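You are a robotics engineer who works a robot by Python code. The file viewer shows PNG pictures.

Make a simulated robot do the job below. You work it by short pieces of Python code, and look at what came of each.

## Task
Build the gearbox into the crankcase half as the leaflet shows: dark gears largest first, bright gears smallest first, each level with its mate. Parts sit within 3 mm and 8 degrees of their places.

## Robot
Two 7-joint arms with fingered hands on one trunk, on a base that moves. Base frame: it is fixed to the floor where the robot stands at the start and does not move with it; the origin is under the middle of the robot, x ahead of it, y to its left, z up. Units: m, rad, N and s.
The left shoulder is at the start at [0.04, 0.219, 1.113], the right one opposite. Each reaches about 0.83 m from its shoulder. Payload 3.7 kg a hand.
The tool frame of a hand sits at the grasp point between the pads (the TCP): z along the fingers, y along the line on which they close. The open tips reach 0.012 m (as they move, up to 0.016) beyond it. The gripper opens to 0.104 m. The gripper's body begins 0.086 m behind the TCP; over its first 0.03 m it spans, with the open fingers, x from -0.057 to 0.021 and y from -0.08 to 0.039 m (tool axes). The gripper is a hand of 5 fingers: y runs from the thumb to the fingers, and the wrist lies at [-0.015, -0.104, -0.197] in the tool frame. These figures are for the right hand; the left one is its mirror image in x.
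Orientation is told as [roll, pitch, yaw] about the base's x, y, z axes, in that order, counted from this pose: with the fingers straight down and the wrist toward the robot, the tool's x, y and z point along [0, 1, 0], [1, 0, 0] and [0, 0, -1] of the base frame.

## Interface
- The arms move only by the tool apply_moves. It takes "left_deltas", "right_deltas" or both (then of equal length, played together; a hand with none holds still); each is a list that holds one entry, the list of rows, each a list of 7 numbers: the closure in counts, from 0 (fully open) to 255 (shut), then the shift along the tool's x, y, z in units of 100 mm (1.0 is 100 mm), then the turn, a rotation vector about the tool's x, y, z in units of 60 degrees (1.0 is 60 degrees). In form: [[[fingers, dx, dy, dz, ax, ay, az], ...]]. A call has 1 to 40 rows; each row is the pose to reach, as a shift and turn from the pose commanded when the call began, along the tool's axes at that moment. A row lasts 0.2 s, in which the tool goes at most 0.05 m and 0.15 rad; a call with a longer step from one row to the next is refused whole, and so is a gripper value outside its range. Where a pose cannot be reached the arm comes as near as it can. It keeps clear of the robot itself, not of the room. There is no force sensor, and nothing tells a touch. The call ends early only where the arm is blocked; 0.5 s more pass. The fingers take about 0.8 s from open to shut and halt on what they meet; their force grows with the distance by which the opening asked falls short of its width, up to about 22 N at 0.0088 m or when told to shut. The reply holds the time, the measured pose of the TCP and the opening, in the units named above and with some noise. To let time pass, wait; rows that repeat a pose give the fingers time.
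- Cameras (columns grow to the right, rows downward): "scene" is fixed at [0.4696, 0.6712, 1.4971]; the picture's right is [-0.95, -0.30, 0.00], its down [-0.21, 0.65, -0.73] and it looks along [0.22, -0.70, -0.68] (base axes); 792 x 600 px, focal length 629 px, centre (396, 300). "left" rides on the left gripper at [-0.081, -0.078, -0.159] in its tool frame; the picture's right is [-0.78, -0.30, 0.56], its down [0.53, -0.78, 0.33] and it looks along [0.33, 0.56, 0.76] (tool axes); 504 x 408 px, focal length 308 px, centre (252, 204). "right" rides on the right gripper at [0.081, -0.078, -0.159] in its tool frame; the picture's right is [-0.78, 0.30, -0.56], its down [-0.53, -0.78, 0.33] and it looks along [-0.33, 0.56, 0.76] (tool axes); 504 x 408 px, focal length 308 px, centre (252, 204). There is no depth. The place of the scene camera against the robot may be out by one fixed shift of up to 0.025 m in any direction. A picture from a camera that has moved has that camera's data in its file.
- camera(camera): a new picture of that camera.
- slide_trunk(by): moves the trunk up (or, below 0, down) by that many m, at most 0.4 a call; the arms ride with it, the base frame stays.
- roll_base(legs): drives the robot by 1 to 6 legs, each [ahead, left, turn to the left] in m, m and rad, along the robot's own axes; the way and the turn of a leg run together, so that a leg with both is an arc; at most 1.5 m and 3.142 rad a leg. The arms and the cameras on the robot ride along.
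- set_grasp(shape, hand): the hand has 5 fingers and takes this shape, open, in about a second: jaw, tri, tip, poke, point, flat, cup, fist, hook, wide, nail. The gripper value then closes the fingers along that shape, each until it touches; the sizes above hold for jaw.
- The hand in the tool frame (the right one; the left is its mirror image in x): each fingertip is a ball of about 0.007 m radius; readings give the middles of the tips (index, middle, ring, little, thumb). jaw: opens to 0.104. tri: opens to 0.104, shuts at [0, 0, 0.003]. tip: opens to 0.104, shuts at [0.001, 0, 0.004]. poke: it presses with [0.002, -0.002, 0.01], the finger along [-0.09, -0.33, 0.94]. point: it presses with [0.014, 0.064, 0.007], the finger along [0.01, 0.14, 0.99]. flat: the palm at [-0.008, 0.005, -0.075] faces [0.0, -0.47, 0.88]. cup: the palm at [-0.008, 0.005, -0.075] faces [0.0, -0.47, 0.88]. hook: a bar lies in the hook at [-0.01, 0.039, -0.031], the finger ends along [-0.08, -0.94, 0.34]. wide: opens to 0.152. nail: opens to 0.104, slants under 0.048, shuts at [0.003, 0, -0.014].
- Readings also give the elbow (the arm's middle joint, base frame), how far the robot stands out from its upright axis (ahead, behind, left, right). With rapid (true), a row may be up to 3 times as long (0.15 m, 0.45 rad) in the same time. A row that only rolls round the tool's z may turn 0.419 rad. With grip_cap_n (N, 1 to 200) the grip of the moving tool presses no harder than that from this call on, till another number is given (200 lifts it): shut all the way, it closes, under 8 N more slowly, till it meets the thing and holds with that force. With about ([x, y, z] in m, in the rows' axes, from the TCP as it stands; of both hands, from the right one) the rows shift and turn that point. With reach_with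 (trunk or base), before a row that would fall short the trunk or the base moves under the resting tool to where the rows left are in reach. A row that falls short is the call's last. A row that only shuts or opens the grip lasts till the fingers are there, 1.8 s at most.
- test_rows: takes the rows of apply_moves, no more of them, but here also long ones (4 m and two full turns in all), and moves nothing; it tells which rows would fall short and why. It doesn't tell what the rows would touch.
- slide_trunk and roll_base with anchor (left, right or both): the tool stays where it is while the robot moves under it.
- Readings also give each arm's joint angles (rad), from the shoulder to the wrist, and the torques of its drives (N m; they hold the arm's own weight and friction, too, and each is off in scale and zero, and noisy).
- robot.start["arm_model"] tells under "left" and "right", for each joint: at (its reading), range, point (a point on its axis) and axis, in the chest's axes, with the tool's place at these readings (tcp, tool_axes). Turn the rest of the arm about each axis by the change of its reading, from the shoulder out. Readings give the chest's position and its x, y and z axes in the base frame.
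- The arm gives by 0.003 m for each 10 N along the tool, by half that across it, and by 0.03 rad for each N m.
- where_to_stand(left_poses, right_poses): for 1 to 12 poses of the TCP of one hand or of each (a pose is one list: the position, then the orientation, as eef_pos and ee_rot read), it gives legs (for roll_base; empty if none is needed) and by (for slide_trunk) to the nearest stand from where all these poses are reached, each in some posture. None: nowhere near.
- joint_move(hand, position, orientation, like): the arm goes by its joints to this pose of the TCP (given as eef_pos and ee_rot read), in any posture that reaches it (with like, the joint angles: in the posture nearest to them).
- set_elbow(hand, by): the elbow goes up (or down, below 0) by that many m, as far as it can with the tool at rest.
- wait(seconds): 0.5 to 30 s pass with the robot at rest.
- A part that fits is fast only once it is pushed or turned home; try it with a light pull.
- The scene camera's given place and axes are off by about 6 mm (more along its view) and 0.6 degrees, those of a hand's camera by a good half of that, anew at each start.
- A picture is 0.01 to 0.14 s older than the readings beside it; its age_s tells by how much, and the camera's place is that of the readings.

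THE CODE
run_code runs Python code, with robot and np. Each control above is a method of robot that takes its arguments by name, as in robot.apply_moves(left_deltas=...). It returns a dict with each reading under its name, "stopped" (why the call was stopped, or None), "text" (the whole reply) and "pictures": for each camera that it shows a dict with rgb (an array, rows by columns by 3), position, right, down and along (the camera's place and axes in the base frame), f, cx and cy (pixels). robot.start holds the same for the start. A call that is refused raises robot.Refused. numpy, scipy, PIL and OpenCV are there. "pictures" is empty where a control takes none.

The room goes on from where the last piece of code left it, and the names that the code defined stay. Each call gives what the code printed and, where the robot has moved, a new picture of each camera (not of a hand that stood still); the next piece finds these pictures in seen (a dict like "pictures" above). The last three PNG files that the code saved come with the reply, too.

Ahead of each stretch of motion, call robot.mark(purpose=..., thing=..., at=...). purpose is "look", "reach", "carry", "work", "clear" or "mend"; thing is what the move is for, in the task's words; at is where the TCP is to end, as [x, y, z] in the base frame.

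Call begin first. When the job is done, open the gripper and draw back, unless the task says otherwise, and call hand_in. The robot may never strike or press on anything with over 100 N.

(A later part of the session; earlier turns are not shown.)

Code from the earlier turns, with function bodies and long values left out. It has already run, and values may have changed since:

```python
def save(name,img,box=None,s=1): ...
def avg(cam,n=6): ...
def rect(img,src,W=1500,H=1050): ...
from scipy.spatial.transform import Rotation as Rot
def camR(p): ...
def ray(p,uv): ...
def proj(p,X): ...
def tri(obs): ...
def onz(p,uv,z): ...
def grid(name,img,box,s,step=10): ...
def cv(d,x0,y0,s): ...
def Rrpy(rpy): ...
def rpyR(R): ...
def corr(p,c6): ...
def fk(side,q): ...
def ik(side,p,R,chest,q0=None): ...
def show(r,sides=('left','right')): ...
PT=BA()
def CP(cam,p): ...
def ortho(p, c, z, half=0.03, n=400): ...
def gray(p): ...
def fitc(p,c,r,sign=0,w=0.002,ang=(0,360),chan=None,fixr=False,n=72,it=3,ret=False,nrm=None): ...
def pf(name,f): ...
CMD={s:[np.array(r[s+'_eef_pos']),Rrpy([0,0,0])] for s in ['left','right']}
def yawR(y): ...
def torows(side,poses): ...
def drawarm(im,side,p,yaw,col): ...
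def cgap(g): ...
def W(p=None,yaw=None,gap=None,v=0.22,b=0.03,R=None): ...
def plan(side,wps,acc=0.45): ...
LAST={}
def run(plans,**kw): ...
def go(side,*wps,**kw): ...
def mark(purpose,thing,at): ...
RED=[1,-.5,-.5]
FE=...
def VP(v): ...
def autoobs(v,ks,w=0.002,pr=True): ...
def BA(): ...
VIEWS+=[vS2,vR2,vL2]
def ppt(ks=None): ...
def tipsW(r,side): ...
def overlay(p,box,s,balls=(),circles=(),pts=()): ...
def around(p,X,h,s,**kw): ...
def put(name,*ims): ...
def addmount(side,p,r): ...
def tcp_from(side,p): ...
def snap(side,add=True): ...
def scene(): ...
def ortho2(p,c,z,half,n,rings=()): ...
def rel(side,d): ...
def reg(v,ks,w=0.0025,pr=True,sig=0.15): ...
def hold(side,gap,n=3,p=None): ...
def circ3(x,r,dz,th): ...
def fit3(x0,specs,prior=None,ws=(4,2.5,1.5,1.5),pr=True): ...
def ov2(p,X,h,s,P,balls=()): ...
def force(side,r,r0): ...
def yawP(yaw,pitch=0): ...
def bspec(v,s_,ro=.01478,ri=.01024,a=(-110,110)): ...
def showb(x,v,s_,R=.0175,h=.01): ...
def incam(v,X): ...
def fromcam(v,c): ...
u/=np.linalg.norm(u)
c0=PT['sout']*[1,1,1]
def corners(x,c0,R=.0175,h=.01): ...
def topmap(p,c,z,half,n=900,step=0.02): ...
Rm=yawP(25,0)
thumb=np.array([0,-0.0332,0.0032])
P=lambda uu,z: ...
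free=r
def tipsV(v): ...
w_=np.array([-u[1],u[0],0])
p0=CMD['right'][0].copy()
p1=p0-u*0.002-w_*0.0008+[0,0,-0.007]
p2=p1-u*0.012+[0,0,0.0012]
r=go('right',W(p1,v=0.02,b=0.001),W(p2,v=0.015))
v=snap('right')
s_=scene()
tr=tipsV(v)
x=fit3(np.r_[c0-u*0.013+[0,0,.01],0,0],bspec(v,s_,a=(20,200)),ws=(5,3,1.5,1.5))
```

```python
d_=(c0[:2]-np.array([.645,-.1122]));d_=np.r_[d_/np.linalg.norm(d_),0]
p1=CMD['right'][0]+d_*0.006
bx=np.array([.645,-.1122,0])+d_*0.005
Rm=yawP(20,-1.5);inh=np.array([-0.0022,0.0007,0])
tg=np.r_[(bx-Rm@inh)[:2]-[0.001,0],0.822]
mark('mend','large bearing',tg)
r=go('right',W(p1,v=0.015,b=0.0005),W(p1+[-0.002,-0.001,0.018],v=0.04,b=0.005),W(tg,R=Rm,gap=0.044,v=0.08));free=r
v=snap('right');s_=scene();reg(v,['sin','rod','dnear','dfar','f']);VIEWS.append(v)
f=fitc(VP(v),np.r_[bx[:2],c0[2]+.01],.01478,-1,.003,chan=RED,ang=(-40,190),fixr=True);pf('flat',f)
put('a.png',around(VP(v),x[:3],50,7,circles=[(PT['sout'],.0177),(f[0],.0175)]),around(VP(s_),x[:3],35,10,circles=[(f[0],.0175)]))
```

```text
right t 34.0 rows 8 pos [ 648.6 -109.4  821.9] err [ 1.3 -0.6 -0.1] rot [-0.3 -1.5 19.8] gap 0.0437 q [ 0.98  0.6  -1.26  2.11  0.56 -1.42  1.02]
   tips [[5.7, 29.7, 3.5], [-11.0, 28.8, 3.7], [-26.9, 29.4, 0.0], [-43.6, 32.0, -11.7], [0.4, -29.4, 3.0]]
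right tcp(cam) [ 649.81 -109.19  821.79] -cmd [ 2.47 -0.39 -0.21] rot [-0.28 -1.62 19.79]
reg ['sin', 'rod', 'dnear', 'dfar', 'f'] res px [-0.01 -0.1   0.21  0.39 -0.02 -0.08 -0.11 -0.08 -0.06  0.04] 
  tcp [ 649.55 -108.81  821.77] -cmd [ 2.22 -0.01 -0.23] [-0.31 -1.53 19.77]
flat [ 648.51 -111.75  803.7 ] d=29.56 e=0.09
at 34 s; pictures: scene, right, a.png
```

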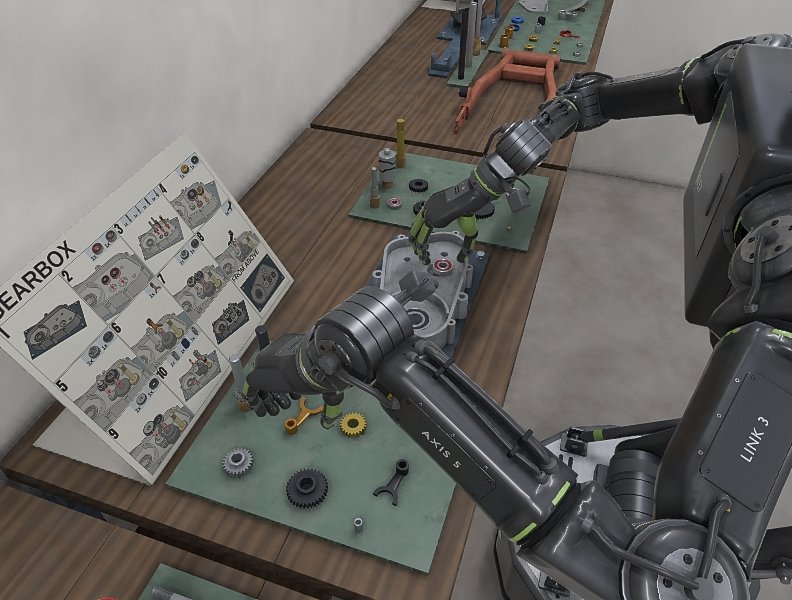

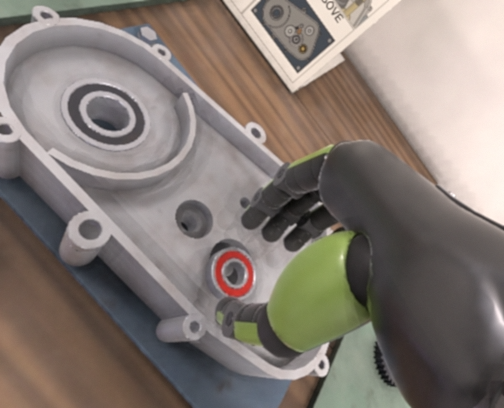

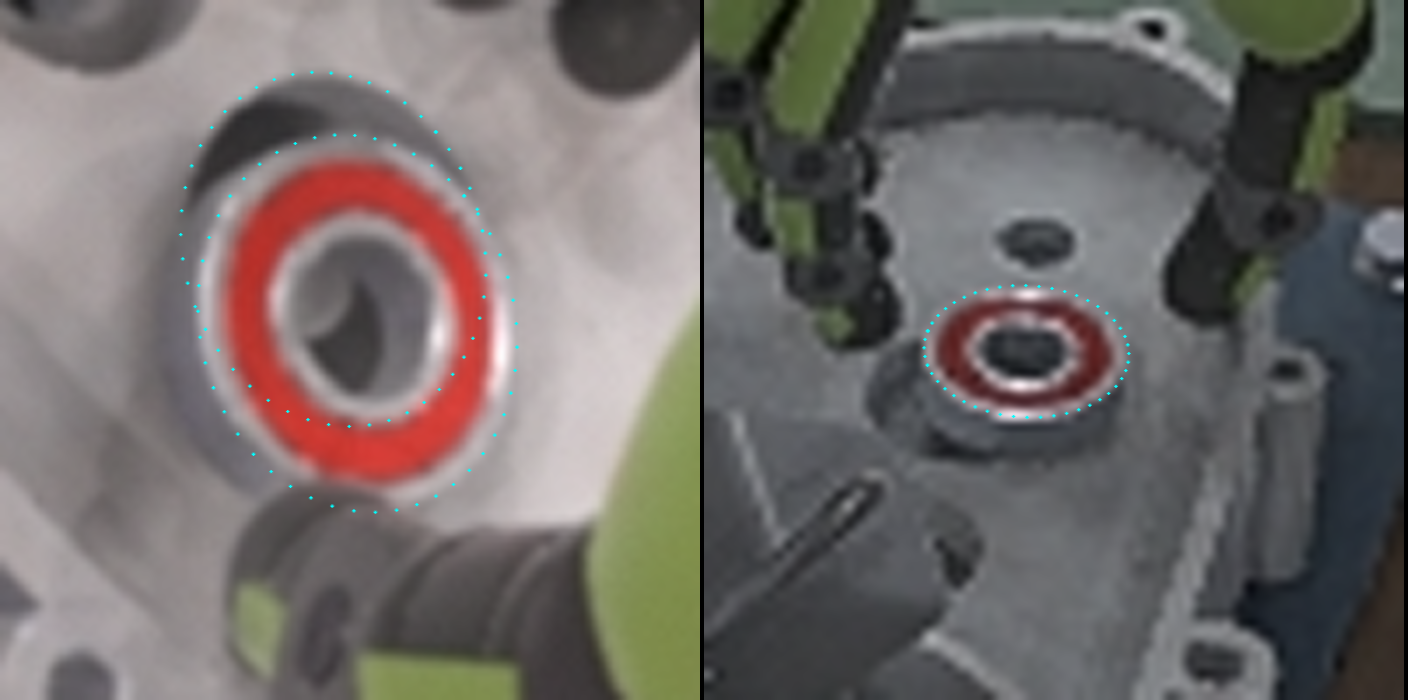

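```python
def off_(v): return v['t2']-CMD[v['cam']][0]
tg=np.r_[(f[0]-Rm@inh)[:2],c0[2]+0.0098]-off_(v)
mark('reach','large bearing',tg)
r=go('right',W(tg+[0,0,0.008],gap=0.038,v=0.04,b=0.003),W(tg,v=0.02));print(force('right',r,free).round(1))
v=snap('right');reg(v,['sin','rod','dnear','dfar','f'])
def shut(side,cap,n=2):
    return run({side:[(CMD[side][0],CMD[side][1],255)]*n},grip_cap_n=cap)
print(v['R2'].T@(f[0]-v['t2'])*1000)
if abs(v['t2'][2]-c0[2]-0.0098)<0.0012:
    r=shut('right',5,1);print(force('right',r,free).round(1))
    v=snap('right');s_=scene();reg(v,['sin','rod','dnear','dfar','f'])
    x=fit3(np.r_[f[0],0,0],bspec(v,s_,a=(-60,160)));showb(x,v,s_)
```

```text
right t 35.3 rows 4 pos [ 646.6 -109.8  804.5] err [1.7 0.1 0.8] rot [-0.2 -1.5 19.9] gap 0.0359 q [ 0.94  0.61 -1.27  2.09  0.51 -1.38  1.02]
   tips [[5.3, 25.4, 3.8], [-10.9, 25.4, 3.9], [-27.3, 26.4, 0.0], [-43.7, 29.3, -12.0], [-0.2, -23.6, 3.1]]
[2.9 0.5 3.1]
right tcp(cam) [ 646.34 -110.62  804.37] -cmd [ 1.46 -0.7   0.65] rot [-0.23 -1.52 19.84]
reg ['sin', 'rod', 'dnear', 'dfar', 'f'] res px [ 0.23  0.15 -0.47 -1.   -0.06 -0.04  0.12  0.08  0.    0.07] 
  tcp [ 647.95 -108.96  803.87] -cmd [3.06 0.96 0.15] [-0.18 -1.56 19.89]
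[-2.82274634 -0.42759321  0.17303798]
right t 36.4 rows 1 pos [ 644.6 -111.2  802.8] err [-0.3 -1.3 -0.9] rot [-0.5 -1.6 19.9] gap 0.0286 q [ 0.94  0.61 -1.28  2.09  0.51 -1.38  1.03]
   tips [[6.0, 21.3, 4.0], [-11.3, 23.1, 3.7], [-27.3, 16.0, 0.4], [-42.9, 19.2, -12.2], [-0.7, -20.9, 2.7]]
[0.4 0.1 1. ]
right tcp(cam) [ 645.63 -110.18  803.27] -cmd [ 0.75 -0.27 -0.45] rot [-0.38 -1.53 19.94]
reg ['sin', 'rod', 'dnear', 'dfar', 'f'] res px [-0.09 -0.12  0.22  0.41  0.03 -0.1  -0.14 -0.02 -0.02  0.01] 
  tcp [ 646.24 -109.58  802.96] -cmd [ 1.36  0.34 -0.77] [-0.35 -1.45 19.82]
c [ 647.61 -112.65  802.82] tilt deg [-0.1  0.3] med px 0.22
at 36 s; pictures: scene, right, a.png
```

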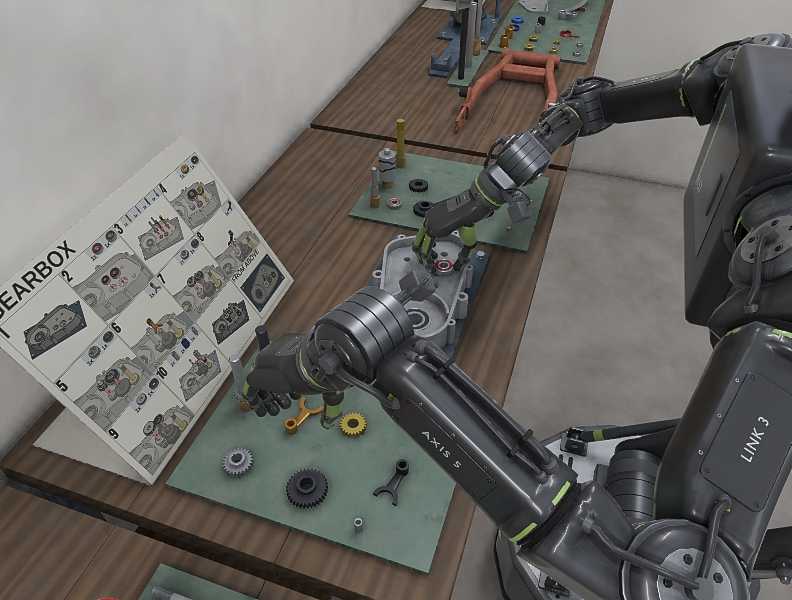

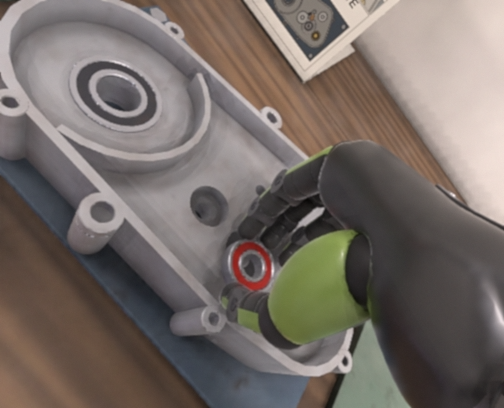

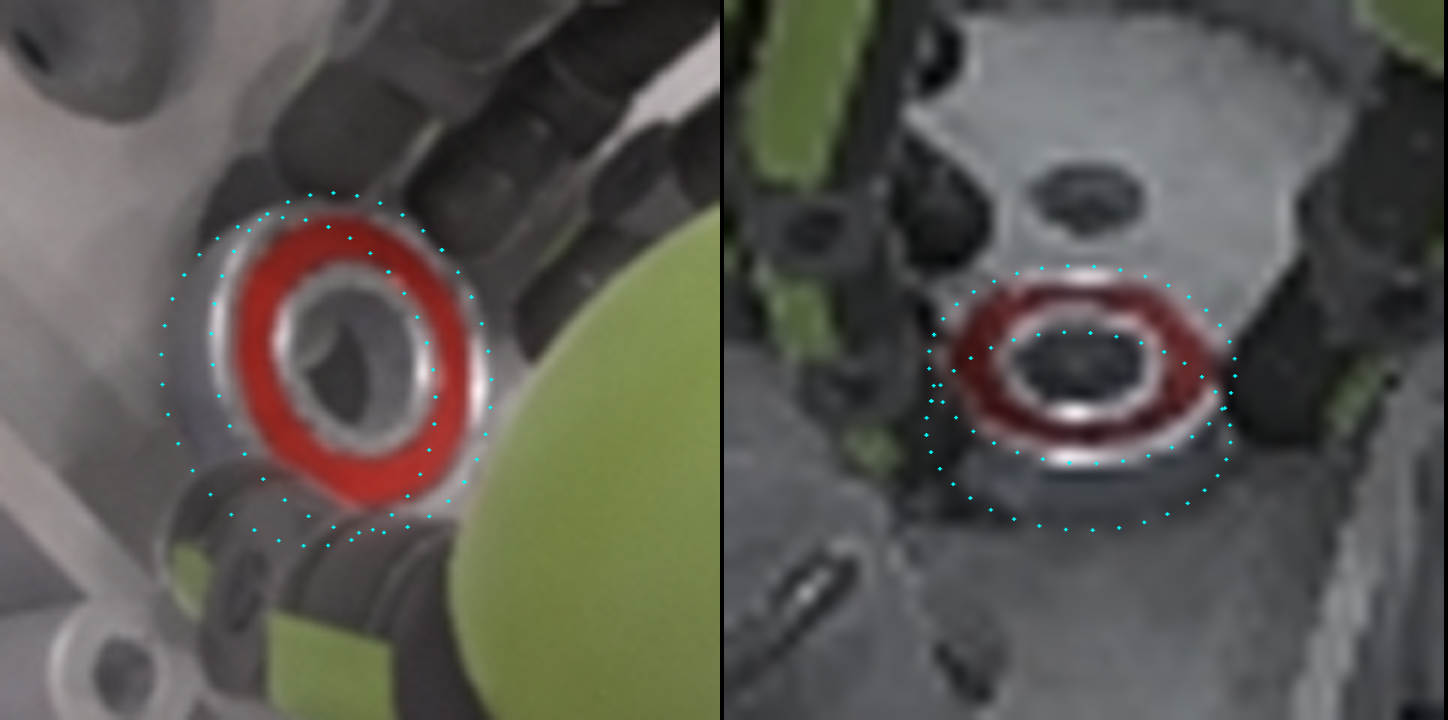

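```python
VIEWS.append(v)
def visible(p,k,m=3):
    t=np.linspace(0,6.283,12);U=proj(p,PT[k]+FE[k][0]*np.stack([np.cos(t),np.sin(t),0*t],-1))
    return U[:,0].min()>m and U[:,1].min()>m and U[:,0].max()<2*p['cx']-m and U[:,1].max()<2*p['cy']-m
cv_=[vv for vv in VIEWS if vv['cam']=='right' and 'sin' in vv['obs'] and 't' in vv]
for vv in cv_:
    ks=[k for k in ['crank','d','c','e','f'] if visible(VP(vv),k)]
    if vv['t'][2]<0.806 or np.degrees(rpyR(vv['R']))[2]>10: vv['obs'].pop('rod',None)
    vv['obs'].pop('b',None)
    autoobs(vv,ks,0.0012)
BA();ppt(['sout','sin','kick','rod','drum','dnear','dfar','c','crank','mR1','b_big'])
for vv in cv_: print({k:(proj(VP(vv),PT[k])-o).round(1).tolist() for k,o in vv['obs'].items() if np.abs(proj(VP(vv),PT[k])-o).max()>0.25})
reg(v,['sin','dnear','dfar','f','c','crank'])
x=fit3(np.r_[x[:3],0,0],bspec(v,s_,a=(-60,160)))
c0=PT['sout'].copy();print(x[2]-c0[2])
p=VP(v)
pf('top outer',fitc(p,x[:3],.0172,-1,.001,ang=(60,150)))
put('a.png',*[ortho2(p,x[:3],z,.022,480,[.017,.0175]) for z in (x[2],c0[2])],ortho2(VP(VIEWS[-2]),f[0],c0[2],.022,480,[.017,.0175]))
```

```text
c [0. 0.] d=5.8 e=0.12;  f [-0.02 -0.01] d=5.6 e=0.12;
  c [-0.05 -0.11] d=5.9 e=0.12;  f [-0.    0.04] d=5.6 e=0.08;
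  c [-0.07 -0.1 ] d=5.9 e=0.16;  f [ 0.03 -0.03] d=5.7 e=0.12;
  c [-0.05 -0.04] d=5.9 e=0.16;  f [-0.01  0.05] d=5.5 e=0.08;
  crank [ 0.04 -0.03] d=46.0 e=0.08;  e [ 0.29 -0.12] d=5.2 e=0.15;  f [0.26 0.07] d=5.4 e=0.06;
  crank [ 0.03 -0.  ] d=45.9 e=0.12;  c [-0.07 -0.03] d=6.0 e=0.12;  f [0.07 0.09] d=5.5 e=0.12;
  crank [-0.07 -0.15] d=45.7 e=0.12;  c [-0.08 -0.14] d=5.8 e=0.12;  e [ 0.03 -0.17] d=4.8 e=0.15;  f [0.07 0.01] d=5.4 e=0.14;
  crank [-0.01 -0.18] d=45.7 e=0.16;  c [-0.09 -0.2 ] d=5.9 e=0.09;  f [0.02 0.  ] d=5.4 e=0.12;
rms 0.49 {'scene': [-9.7, 14.1, -17.7, -4.2, -6.8, 0.2], 'left': [-1.4, -3.3, -0.6, 3.9, 1.2, 1.3], 'right': [1.4, -0.3, 4.2, -2.4, -2.7, 0.2]}
dp rms [0.33 0.34 0.4  0.78 0.76 0.68]
sout [ 659.6 -109.3  793.7]; sin [660.5 -69.3 793.8]; kick [ 658.7 -154.2  793.7]; rod [704.2 -86.3 793.8]; drum [ 717.4 -120.6  793.9]; dnear [600.  -37.9 811.4]; dfar [745.8 -49.1 811.5]; c [ 605.2 -112.1  811.6]; crank [662.2  18.7 795.3]; mR1 [ 876.9 -244.5  771.1]; b_big [ 701.6 -386.5  780.5]
{}
{}
{}
{}
{}
{}
{}
{}
reg ['sin', 'dnear', 'dfar', 'f', 'c', 'crank'] res px [-0.01 -0.01  0.05  0.01 -0.05  0.05  0.07  0.03 -0.01  0.   -0.07 -0.07] 
  tcp [ 645.87 -110.4   802.83] -cmd [ 0.99 -0.48 -0.89] [-0.31 -1.5  19.85]
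c [ 649.42 -113.88  802.87] tilt deg [-0.   0.3] med px 0.21
0.009176778055377866
top outer [ 649.04 -112.59  802.87] d=32.78 e=0.07
at 36 s; pictures: a.png
```

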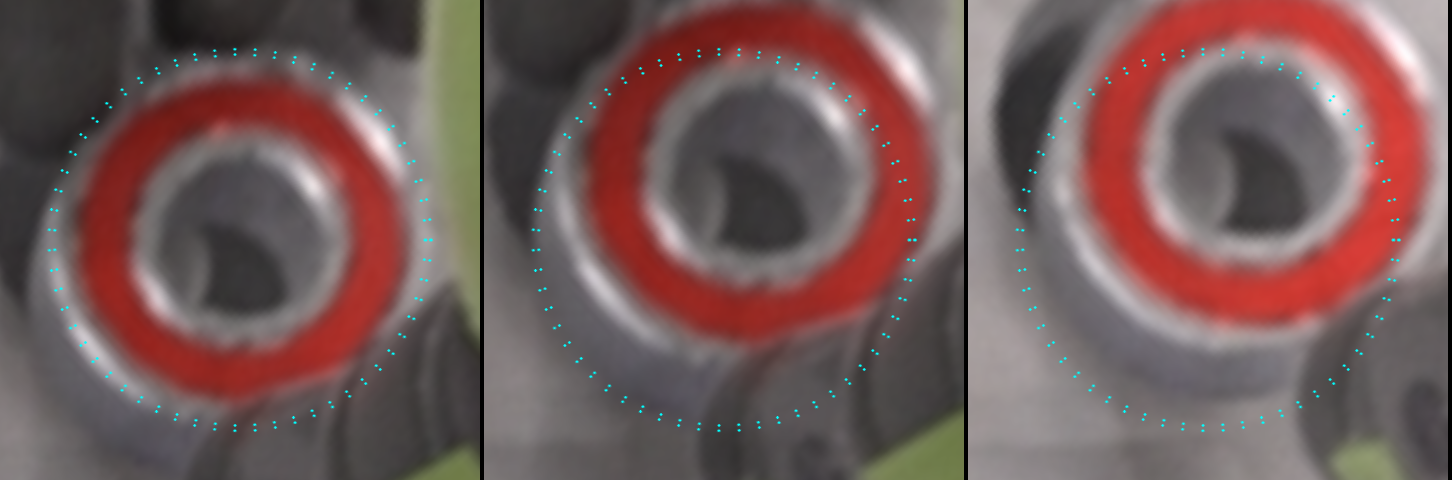

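```python
CF=['sin','dnear','dfar','f','c','crank']
def regc(v,ks=None,**kw): reg(v,[k for k in (ks or CF) if visible(VP(v),k)],**kw)
cg=incam(v,x[:3]);d=np.r_[(c0-x[:3])[:2],0]
mark('carry','large bearing',rel('right',d))
r=go('right',W(rel('right',[0,0,0.002]),v=0.02,b=0.001),W(rel('right',d+[0,0,0.002]),v=0.025))
def meas_b(seat,ro=.01478,ri=.01024,a=(-60,160),R=.0172,h=.0093,ks=None,sc_=True):
    global v,s_,x
    v=snap('right');s_=scene();regc(v,ks,pr=False);X=fromcam(v,cg)
    x=fit3(np.r_[X,0,0],bspec(v,s_ if sc_ else None,ro,ri,a),prior=[.003,.003,.0004,.1,.1],ws=(2.5,1.5,1.5))
    print('tcp-cmd',(off_(v)*1000).round(2),'rigid-seat',((X-seat)*1000).round(2),'fit-seat',((x[:3]-seat)*1000).round(2))
    showb(x,v,s_,R,h)
meas_b(c0)
```

```text
right t 37.3 rows 3 pos [ 656.1 -105.4  805.9] err [ 1.1 -0.1  0.2] rot [-0.3 -1.6 19.9] gap 0.0273 q [ 0.96  0.58 -1.27  2.06  0.52 -1.38  1.01]
   tips [[6.0, 21.3, 4.0], [-11.3, 23.1, 3.7], [-27.3, 16.0, 0.4], [-42.9, 19.2, -12.2], [0.8, -22.5, 3.8]]
right tcp(cam) [ 654.99 -105.36  805.17] -cmd [-0.04 -0.06 -0.55] rot [-0.19 -1.44 19.87]
c [ 658.52 -109.13  805.47] tilt deg [4.4 1. ] med px 0.25
tcp-cmd [ 1.09 -0.26 -0.09] rigid-seat [ 0.04  0.22 11.94] fit-seat [-1.05  0.14 11.77]
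at 37 s; pictures: scene, right, a.png
```

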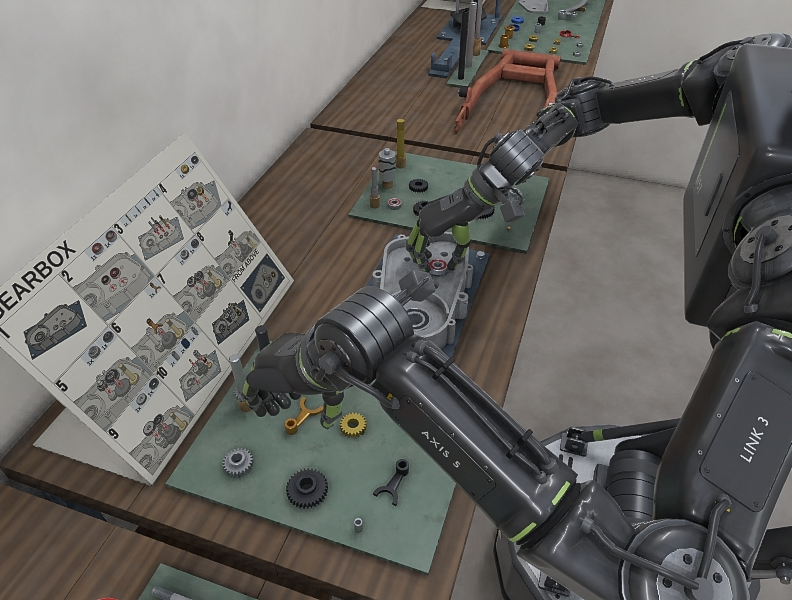

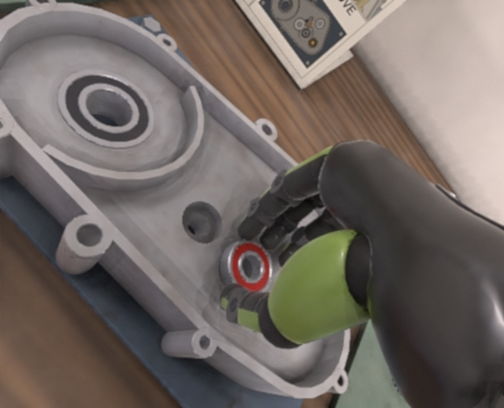

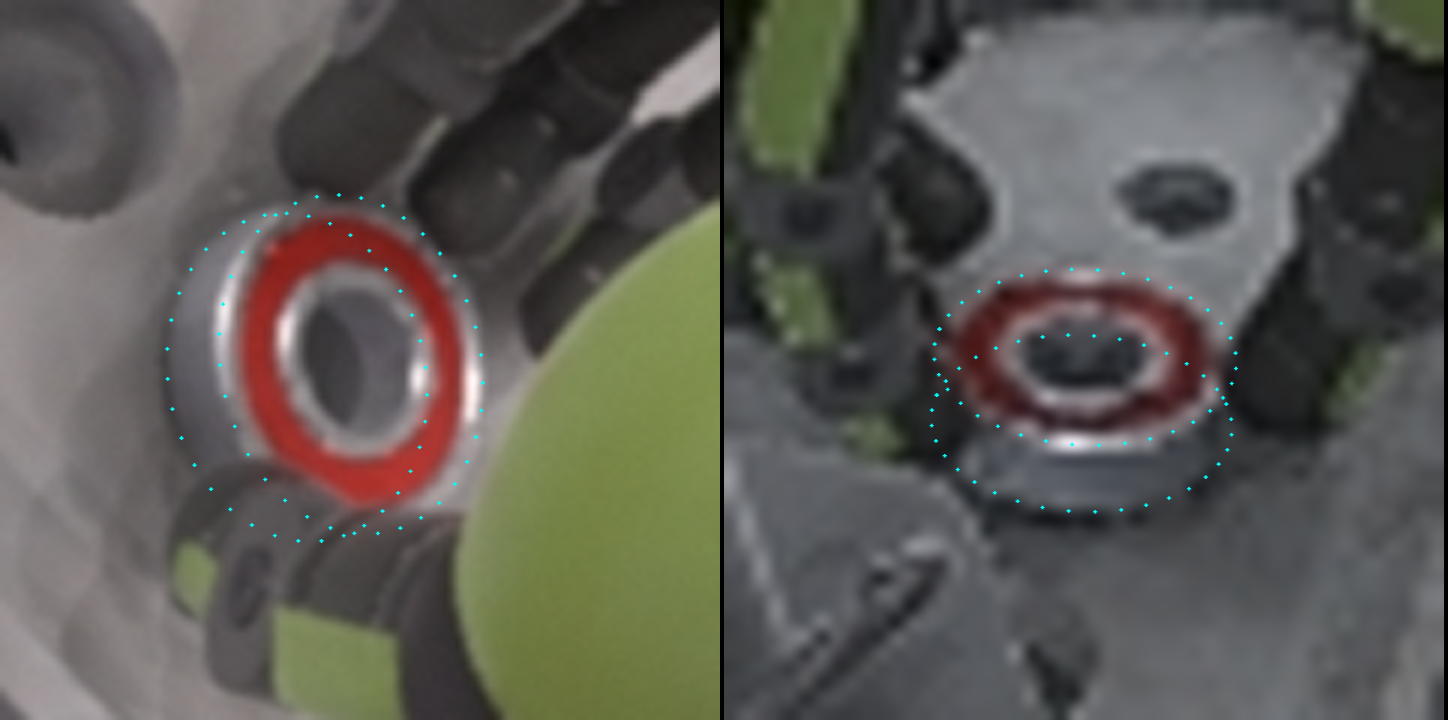

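```python
def correct(side,v,Xnow,Xwant,dR=np.eye(3)):
    """new commanded pose so that the point Xnow (riding with the tool) goes to Xwant, turned by dR"""
    t=v['t2'];tn=np.array(Xwant)+dR@(t-np.array(Xnow))
    return CMD[side][0]+(tn-t),dR@CMD[side][1]
cg=incam(v,x[:3])
p1,R1=correct('right',v,x[:3],c0+[0,0,0.0103],Rot.from_rotvec([-x[3],-x[4],0]).as_matrix())
r=go('right',W(p1,R=R1,v=0.05))
meas_b(c0)
```

```text
right t 38.2 rows 3 pos [ 658.7 -105.7  805.2] err [ 2.6 -0.3  1.3] rot [-4.4 -1.1 19.9] gap 0.0266 q [ 0.98  0.55 -1.3   2.05  0.49 -1.44  1.  ]
   tips [[6.0, 21.3, 4.0], [-11.3, 23.1, 3.7], [-27.3, 16.0, 0.4], [-41.6, 18.5, -11.8], [-1.0, -20.3, 2.9]]
right tcp(cam) [ 656.05 -107.58  804.45] -cmd [-0.03 -2.14  0.52] rot [-4.33 -1.13 19.96]
c [ 660.87 -110.19  803.19] tilt deg [2.  1.6] med px 0.25
tcp-cmd [ 1.47 -0.67  0.22] rigid-seat [ 0.25 -0.51 10.54] fit-seat [ 1.31 -0.92  9.5 ]
at 38 s; pictures: scene, right, a.png
```

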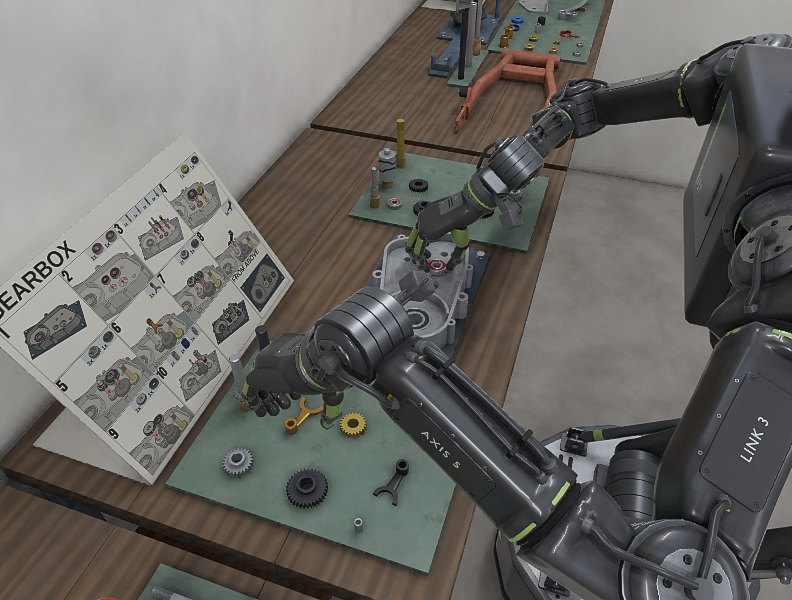

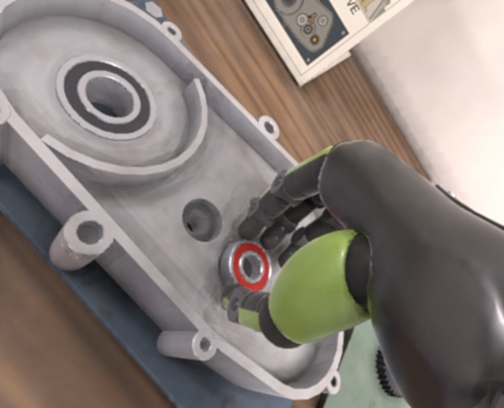

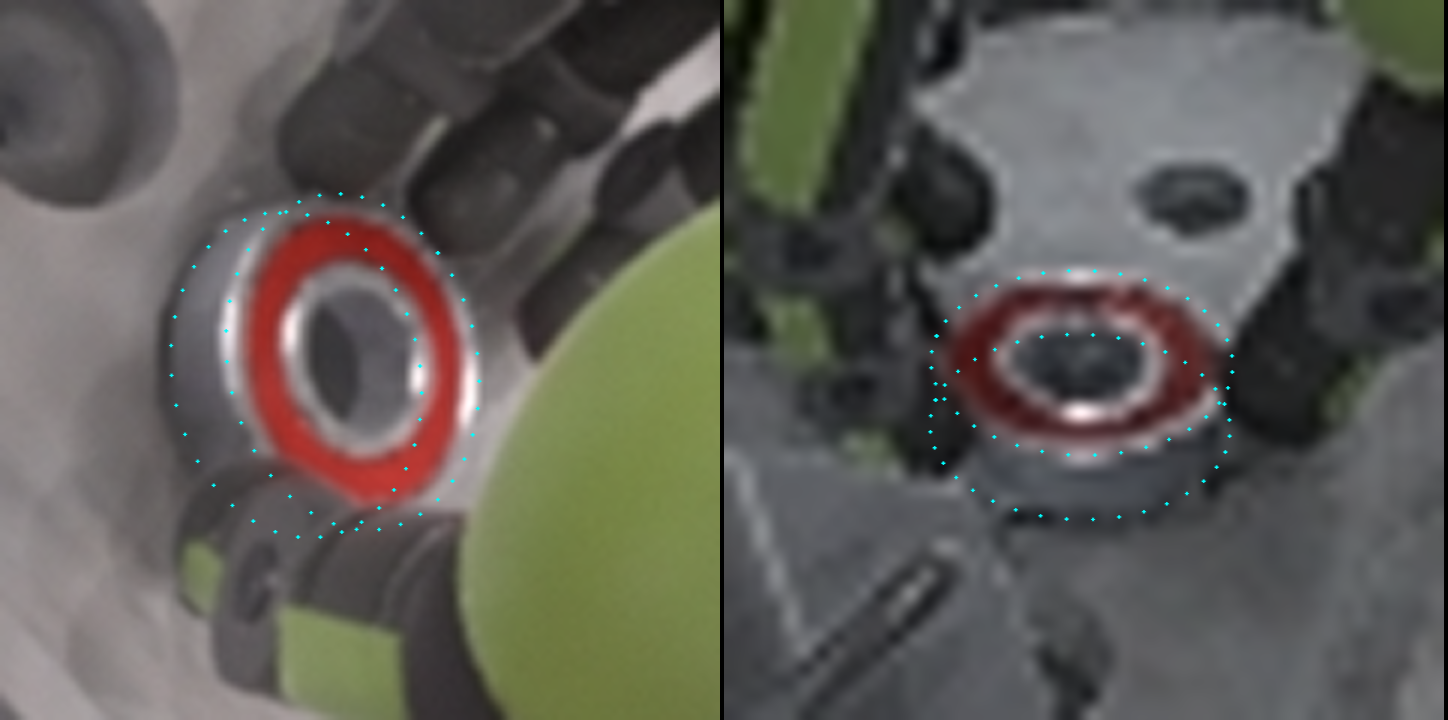

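```python
cg=incam(v,x[:3]);free=LAST['r']
r=go('right',W(rel('right',[-0.001,0.0007,0]),v=0.005,b=0.0003),W(rel('right',[-0.001,0.0007,-0.0018]),v=0.005));print(force('right',r,free).round(1))
meas_b(c0)
```

```text
right t 39.0 rows 3 pos [ 656.2 -105.8  803.1] err [ 1.1 -1.1  1. ] rot [-4.4 -1.1 19.9] gap 0.0261 q [ 0.97  0.55 -1.3   2.05  0.48 -1.44  1.  ]
   tips [[6.0, 21.3, 4.0], [-11.3, 23.1, 3.7], [-28.2, 15.1, 0.0], [-41.6, 18.5, -11.8], [-1.0, -20.3, 2.9]]
[ 0.4 -0.4  1. ]
right tcp(cam) [ 654.9  -105.81  802.75] -cmd [-0.18 -1.07  0.61] rot [-4.36 -1.15 19.96]
c [ 659.64 -109.51  801.85] tilt deg [0.2 0.4] med px 0.25
tcp-cmd [ 1.4  -0.44  0.3 ] rigid-seat [0.19 0.01 7.76] fit-seat [ 0.07 -0.24  8.15]
at 39 s; pictures: scene, a.png
```

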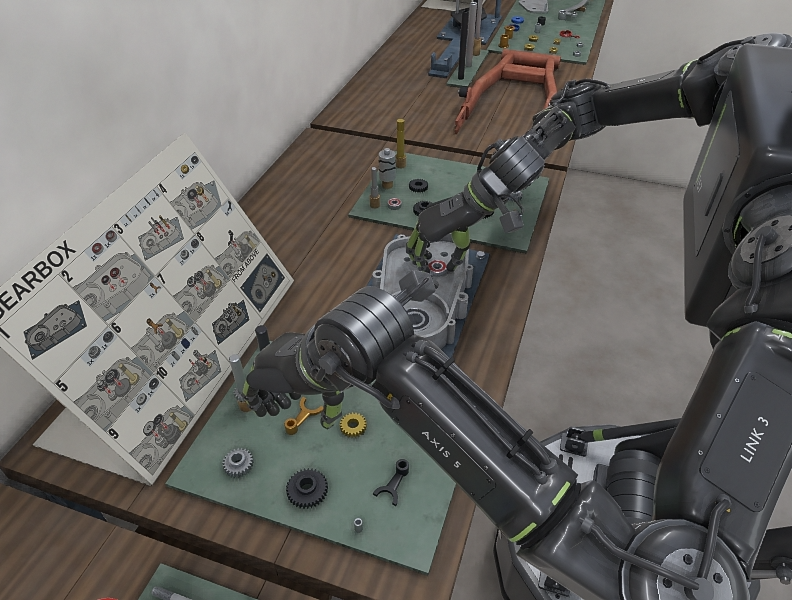

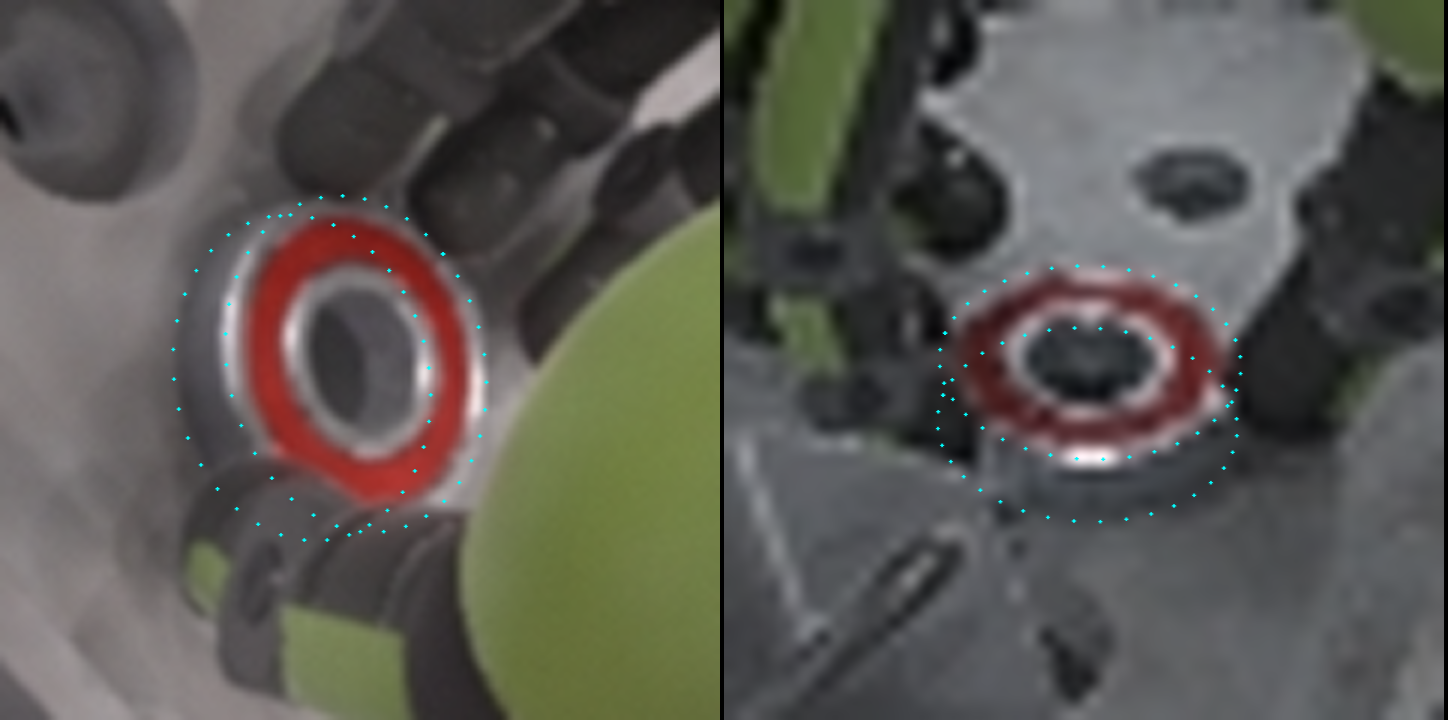

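```python
p1=rel('right',[0,0,-0.0013]);Rc=CMD['right'][1]
mark('carry','large bearing',p1)
r=run({'right':[(p1,Rc,255),(p1,Rc,255),(p1,Rc,cgap(0.044)),(p1,Rc,cgap(0.044))]})
v=snap('right');s_=scene();regc(v,pr=False)
x=fit3(np.r_[c0,0,0],bspec(v,s_,a=(-60,160)),ws=(6,4,2,1.5));print((x[:3]-c0)*1000);showb(x,v,s_,.0172,0)
```

```text
right t 41.2 rows 4 pos [ 656.3 -106.   802.6] err [ 1.2 -1.3  1.8] rot [-4.2 -1.  20.1] gap 0.0434 q [ 0.97  0.55 -1.3   2.04  0.49 -1.44  1.  ]
   tips [[6.7, 28.2, 3.5], [-11.6, 27.4, 3.9], [-27.2, 30.7, 0.4], [-41.7, 31.5, -12.4], [-0.2, -29.0, 3.8]]
right tcp(cam) [ 655.32 -105.1   802.24] -cmd [ 0.24 -0.36  1.41] rot [-4.3  -0.92 19.98]
c [ 658.73 -108.54  798.69] tilt deg [-8.  -9.8] med px 0.14
[-0.83568234  0.72441043  4.99129458]
at 41 s; pictures: scene, right, a.png
```

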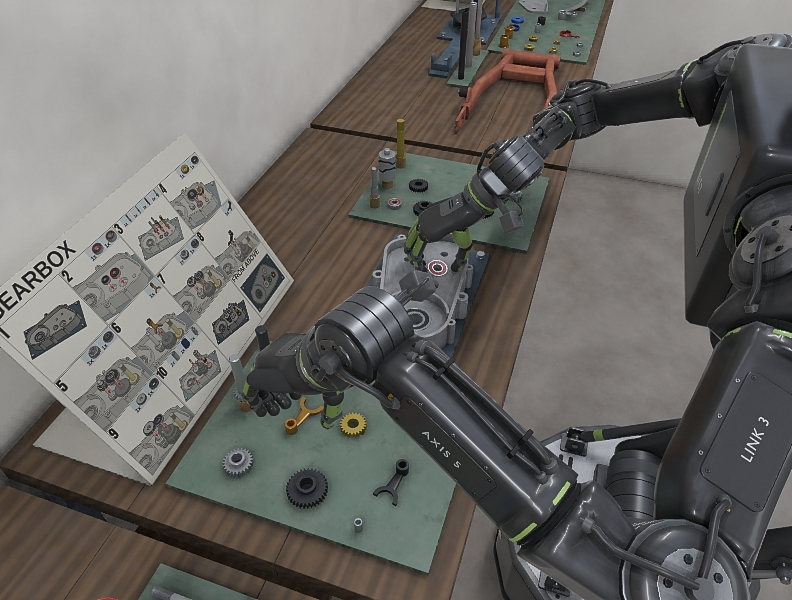

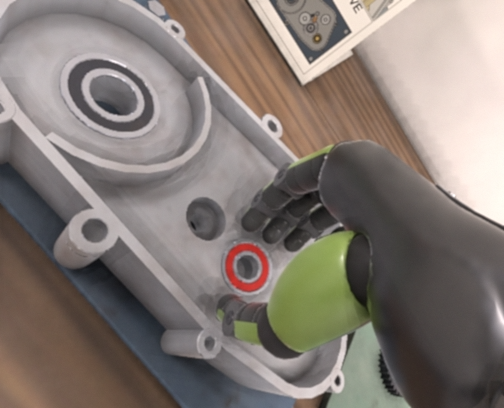

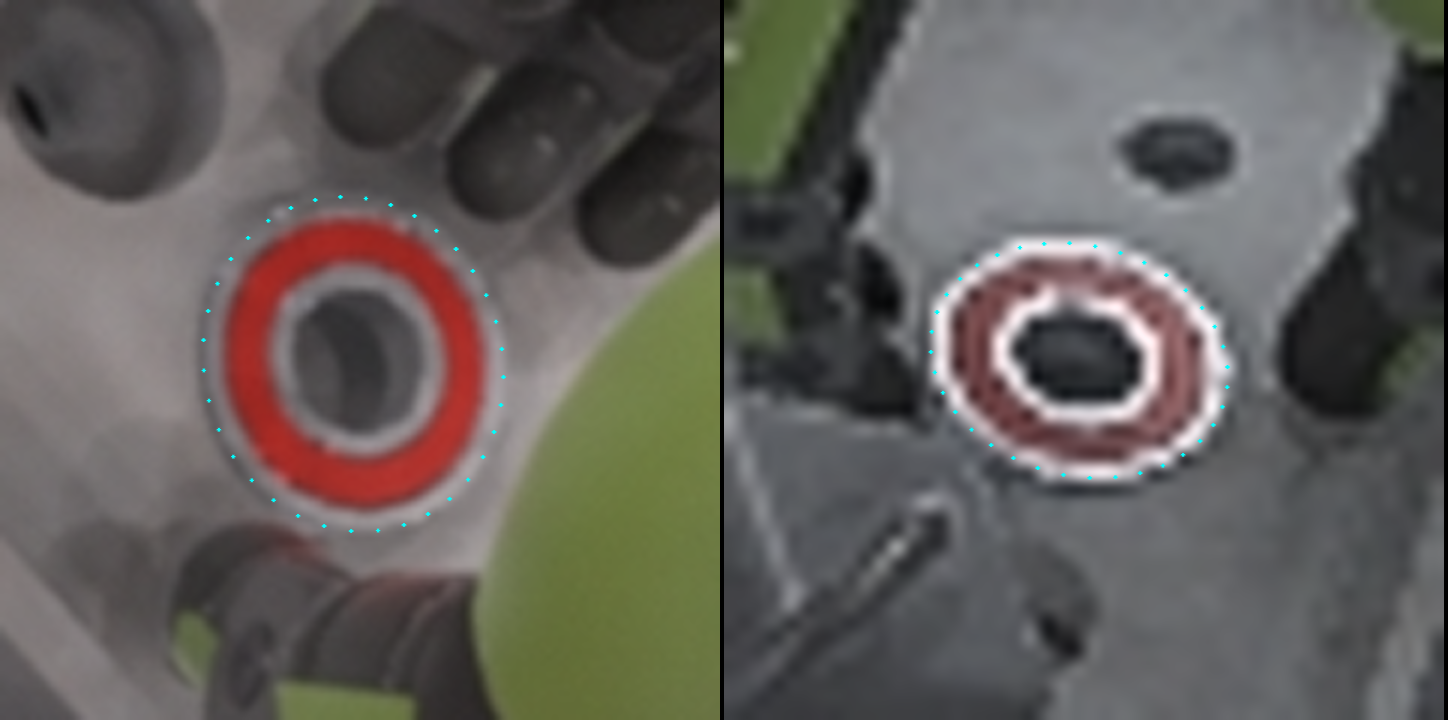

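```python
Rm=yawP(15,-1.0);o_=np.array([0.0013,-0.0003,0]);tg=c0-Rm@np.array([-0.0005,0.0005,0])-o_
mark('work','large bearing',tg+[0,0,0.0075])
r=go('right',W(rel('right',[0,0,0.016]),v=0.05,b=0.003),W(tg+[0,0,0.0235],R=Rm,gap=0.012,v=0.06,b=0.002),W(tg+[0,0,0.019],v=0.012,b=0.001),W(tg+[0,0,0.0075],v=0.015));print(force('right',r,free).round(1))
v=snap('right');s_=scene();regc(v,pr=False);print((v['t2']-c0)*1000)
put('a.png',around(VP(v),c0,50,7,circles=[(c0,.0175)]),around(VP(s_),c0,25,14,circles=[(c0,.0175)]))
```

```text
right t 43.8 rows 11 pos [ 659.5 -108.1  807.4] err [1.8 0.5 6.2] rot [-0.1 -1.4 15. ] gap 0.0142 q [ 0.96  0.56 -1.26  2.05  0.5  -1.43  1.08]
   tips [[6.7, 8.1, 2.1], [-11.4, 9.0, 1.6], [-26.9, 13.8, 0.0], [-42.4, 15.4, -11.8], [0.5, -9.2, 1.3]]
[0.5 0.1 9.6]
right tcp(cam) [ 659.81 -108.15  807.38] -cmd [2.16 0.46 6.2 ] rot [-0.13 -1.44 14.93]
[ 0.56824175  1.08367134 12.58749684]
at 44 s; pictures: scene, right, a.png
```

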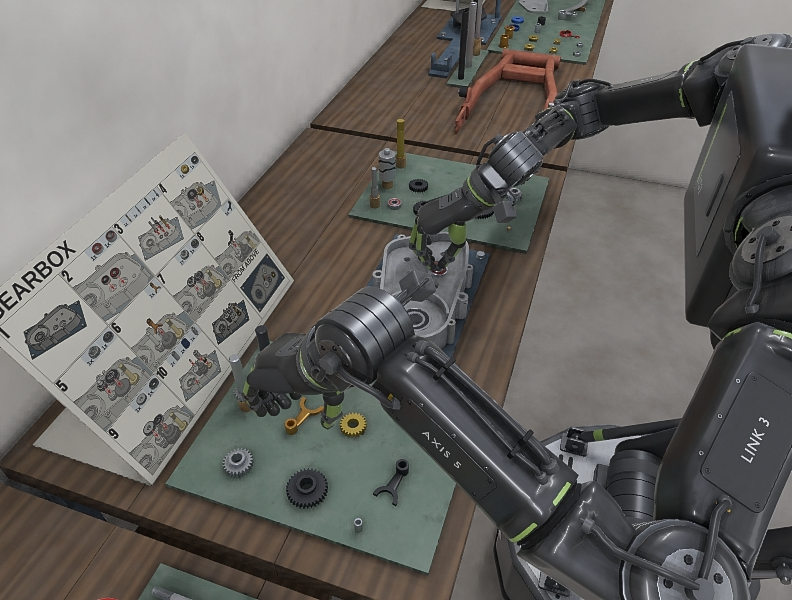

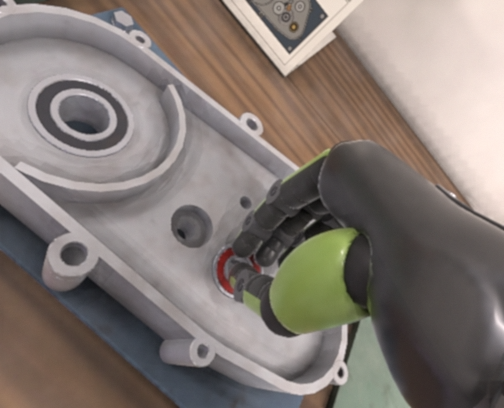

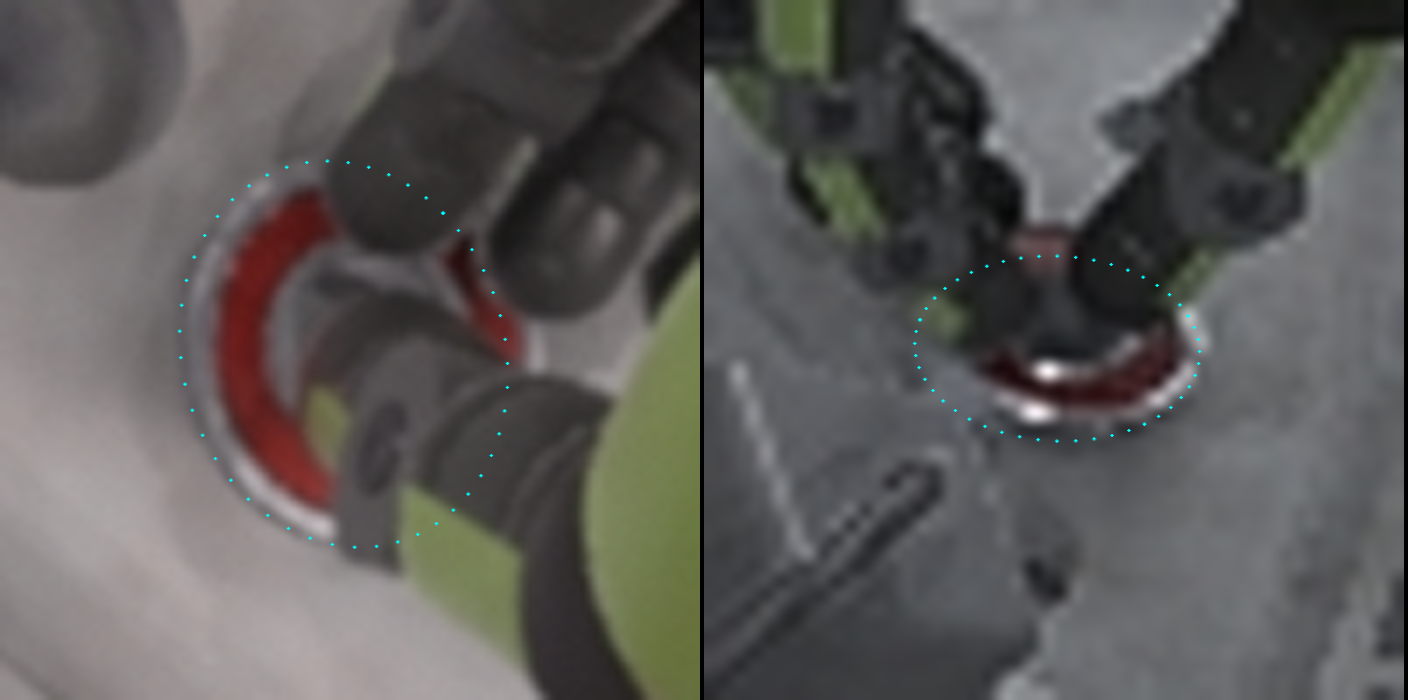

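```python
x1=x.copy()
x=fit3(x,[(VP(v),.01478,0,-1,RED,(40,185)),(VP(v),.01024,0,1,RED,(50,170)),(VP(s_),.01478,0,-1,RED,(60,180)),(VP(s_),.01024,0,1,RED,(60,180))],ws=(4,2,1.5,1.5));print((x[:3]-c0)*1000);corners(x,c0,.0171,.0095);corners(x1,c0,.0171,.0095)
showb(x,v,s_,.0172,0)
```

```text
c [ 658.21 -109.04  798.8 ] tilt deg [-4.9 -5.9] med px 0.20
[-1.35951637  0.22278743  5.10090951]
[[18.1, 0.7, 2.8], [-15.8, 0.7, 7.4]]
[[16.9, 0.7, -6.6], [-17.0, 0.7, -2.0]]
tilt 7.7
[[17.8, -0.0, 1.3], [-15.6, -0.0, 8.7]]
[[15.7, -0.0, -8.0], [-17.7, -0.0, -0.5]]
tilt 12.6
at 44 s; pictures: a.png
```

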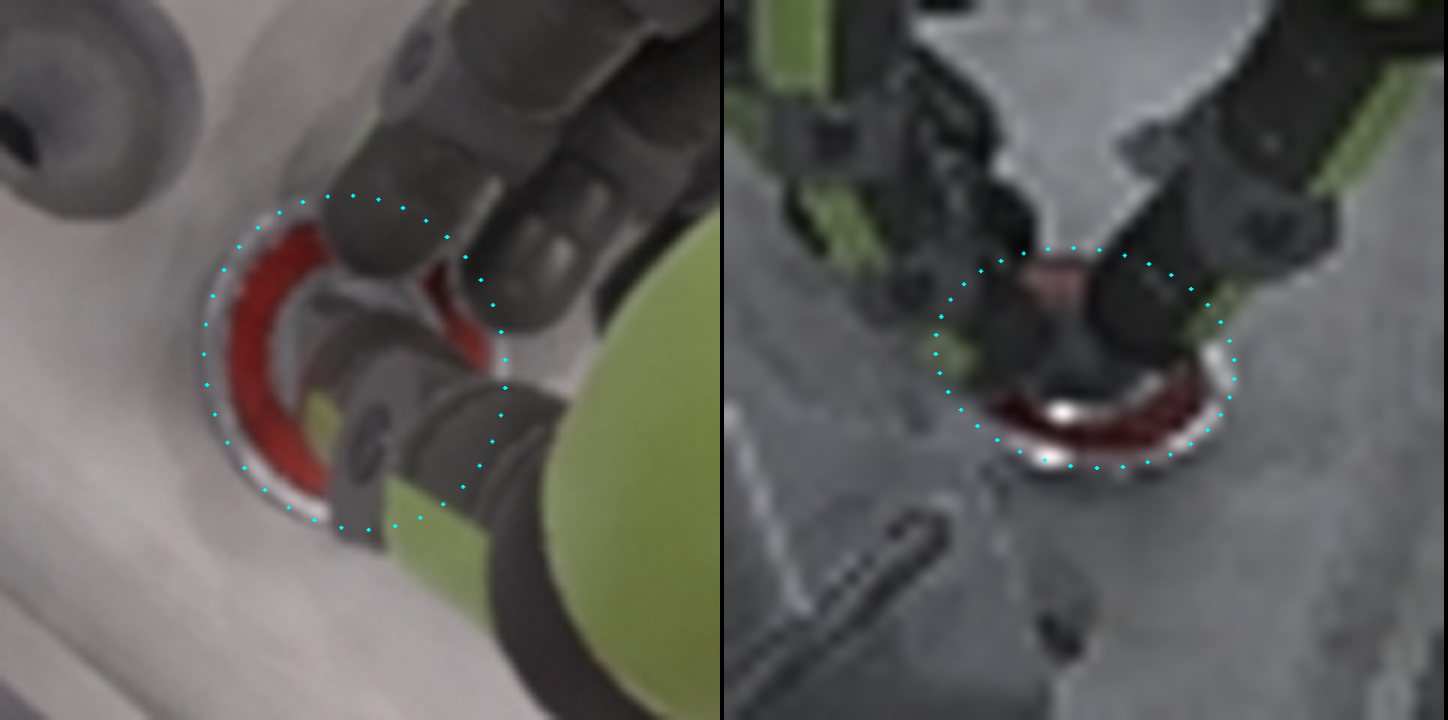

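```python
Rm=yawP(15,-1.0);thumb=np.array([0,-0.0240,0.003]);hi=np.array([np.cos(np.radians(-39)),np.sin(np.radians(-39)),0])
tg=c0+hi*0.0135+[0,0,0.019]-Rm@thumb-o_
mark('work','large bearing',tg)
r=go('right',W(rel('right',[0,0,0.021]),v=0.05,b=0.003),W(tg,gap=0.029,v=0.06));free=r
v=snap('right');s_=scene();regc(v,pr=False)
x=fit3(x1,bspec(v,s_,a=(30,220))[:2]+[(VP(s_),.01478,0,-1,RED,(0,270)),(VP(s_),.01024,0,1,RED,(0,270))],ws=(4,2,1.5,1.5));print((x[:3]-c0)*1000);corners(x,c0,.0171,.0095)
showb(x,v,s_,.0172,0);print((tipsV(v)[4]-c0)*1000)
```

```text
right t 45.4 rows 6 pos [ 692.4 -111.4  816.6] err [ 0.5 -0.1  0.5] rot [-0.1 -0.8 15. ] gap 0.0284 q [ 1.    0.54 -1.22  1.94  0.57 -1.4   1.  ]
   tips [[5.7, 21.0, 3.6], [-10.8, 21.7, 4.5], [-26.6, 21.5, 0.4], [-43.1, 24.3, -12.3], [-0.1, -21.5, 3.3]]
right tcp(cam) [ 693.46 -111.55  817.95] -cmd [ 1.57 -0.28  1.84] rot [-0.19 -0.76 15.01]
c [ 658.78 -109.29  798.31] tilt deg [ -3. -12.] med px 0.20
[-0.78619058 -0.02637521  4.6181667 ]
[[17.5, 0.2, 1.0], [-15.9, 0.2, 8.3]]
[[15.4, 0.2, -8.3], [-18.0, 0.2, -1.0]]
tilt 12.4
[13.06589497 -7.85860578 19.66647946]
at 45 s; pictures: scene, right, a.png
```

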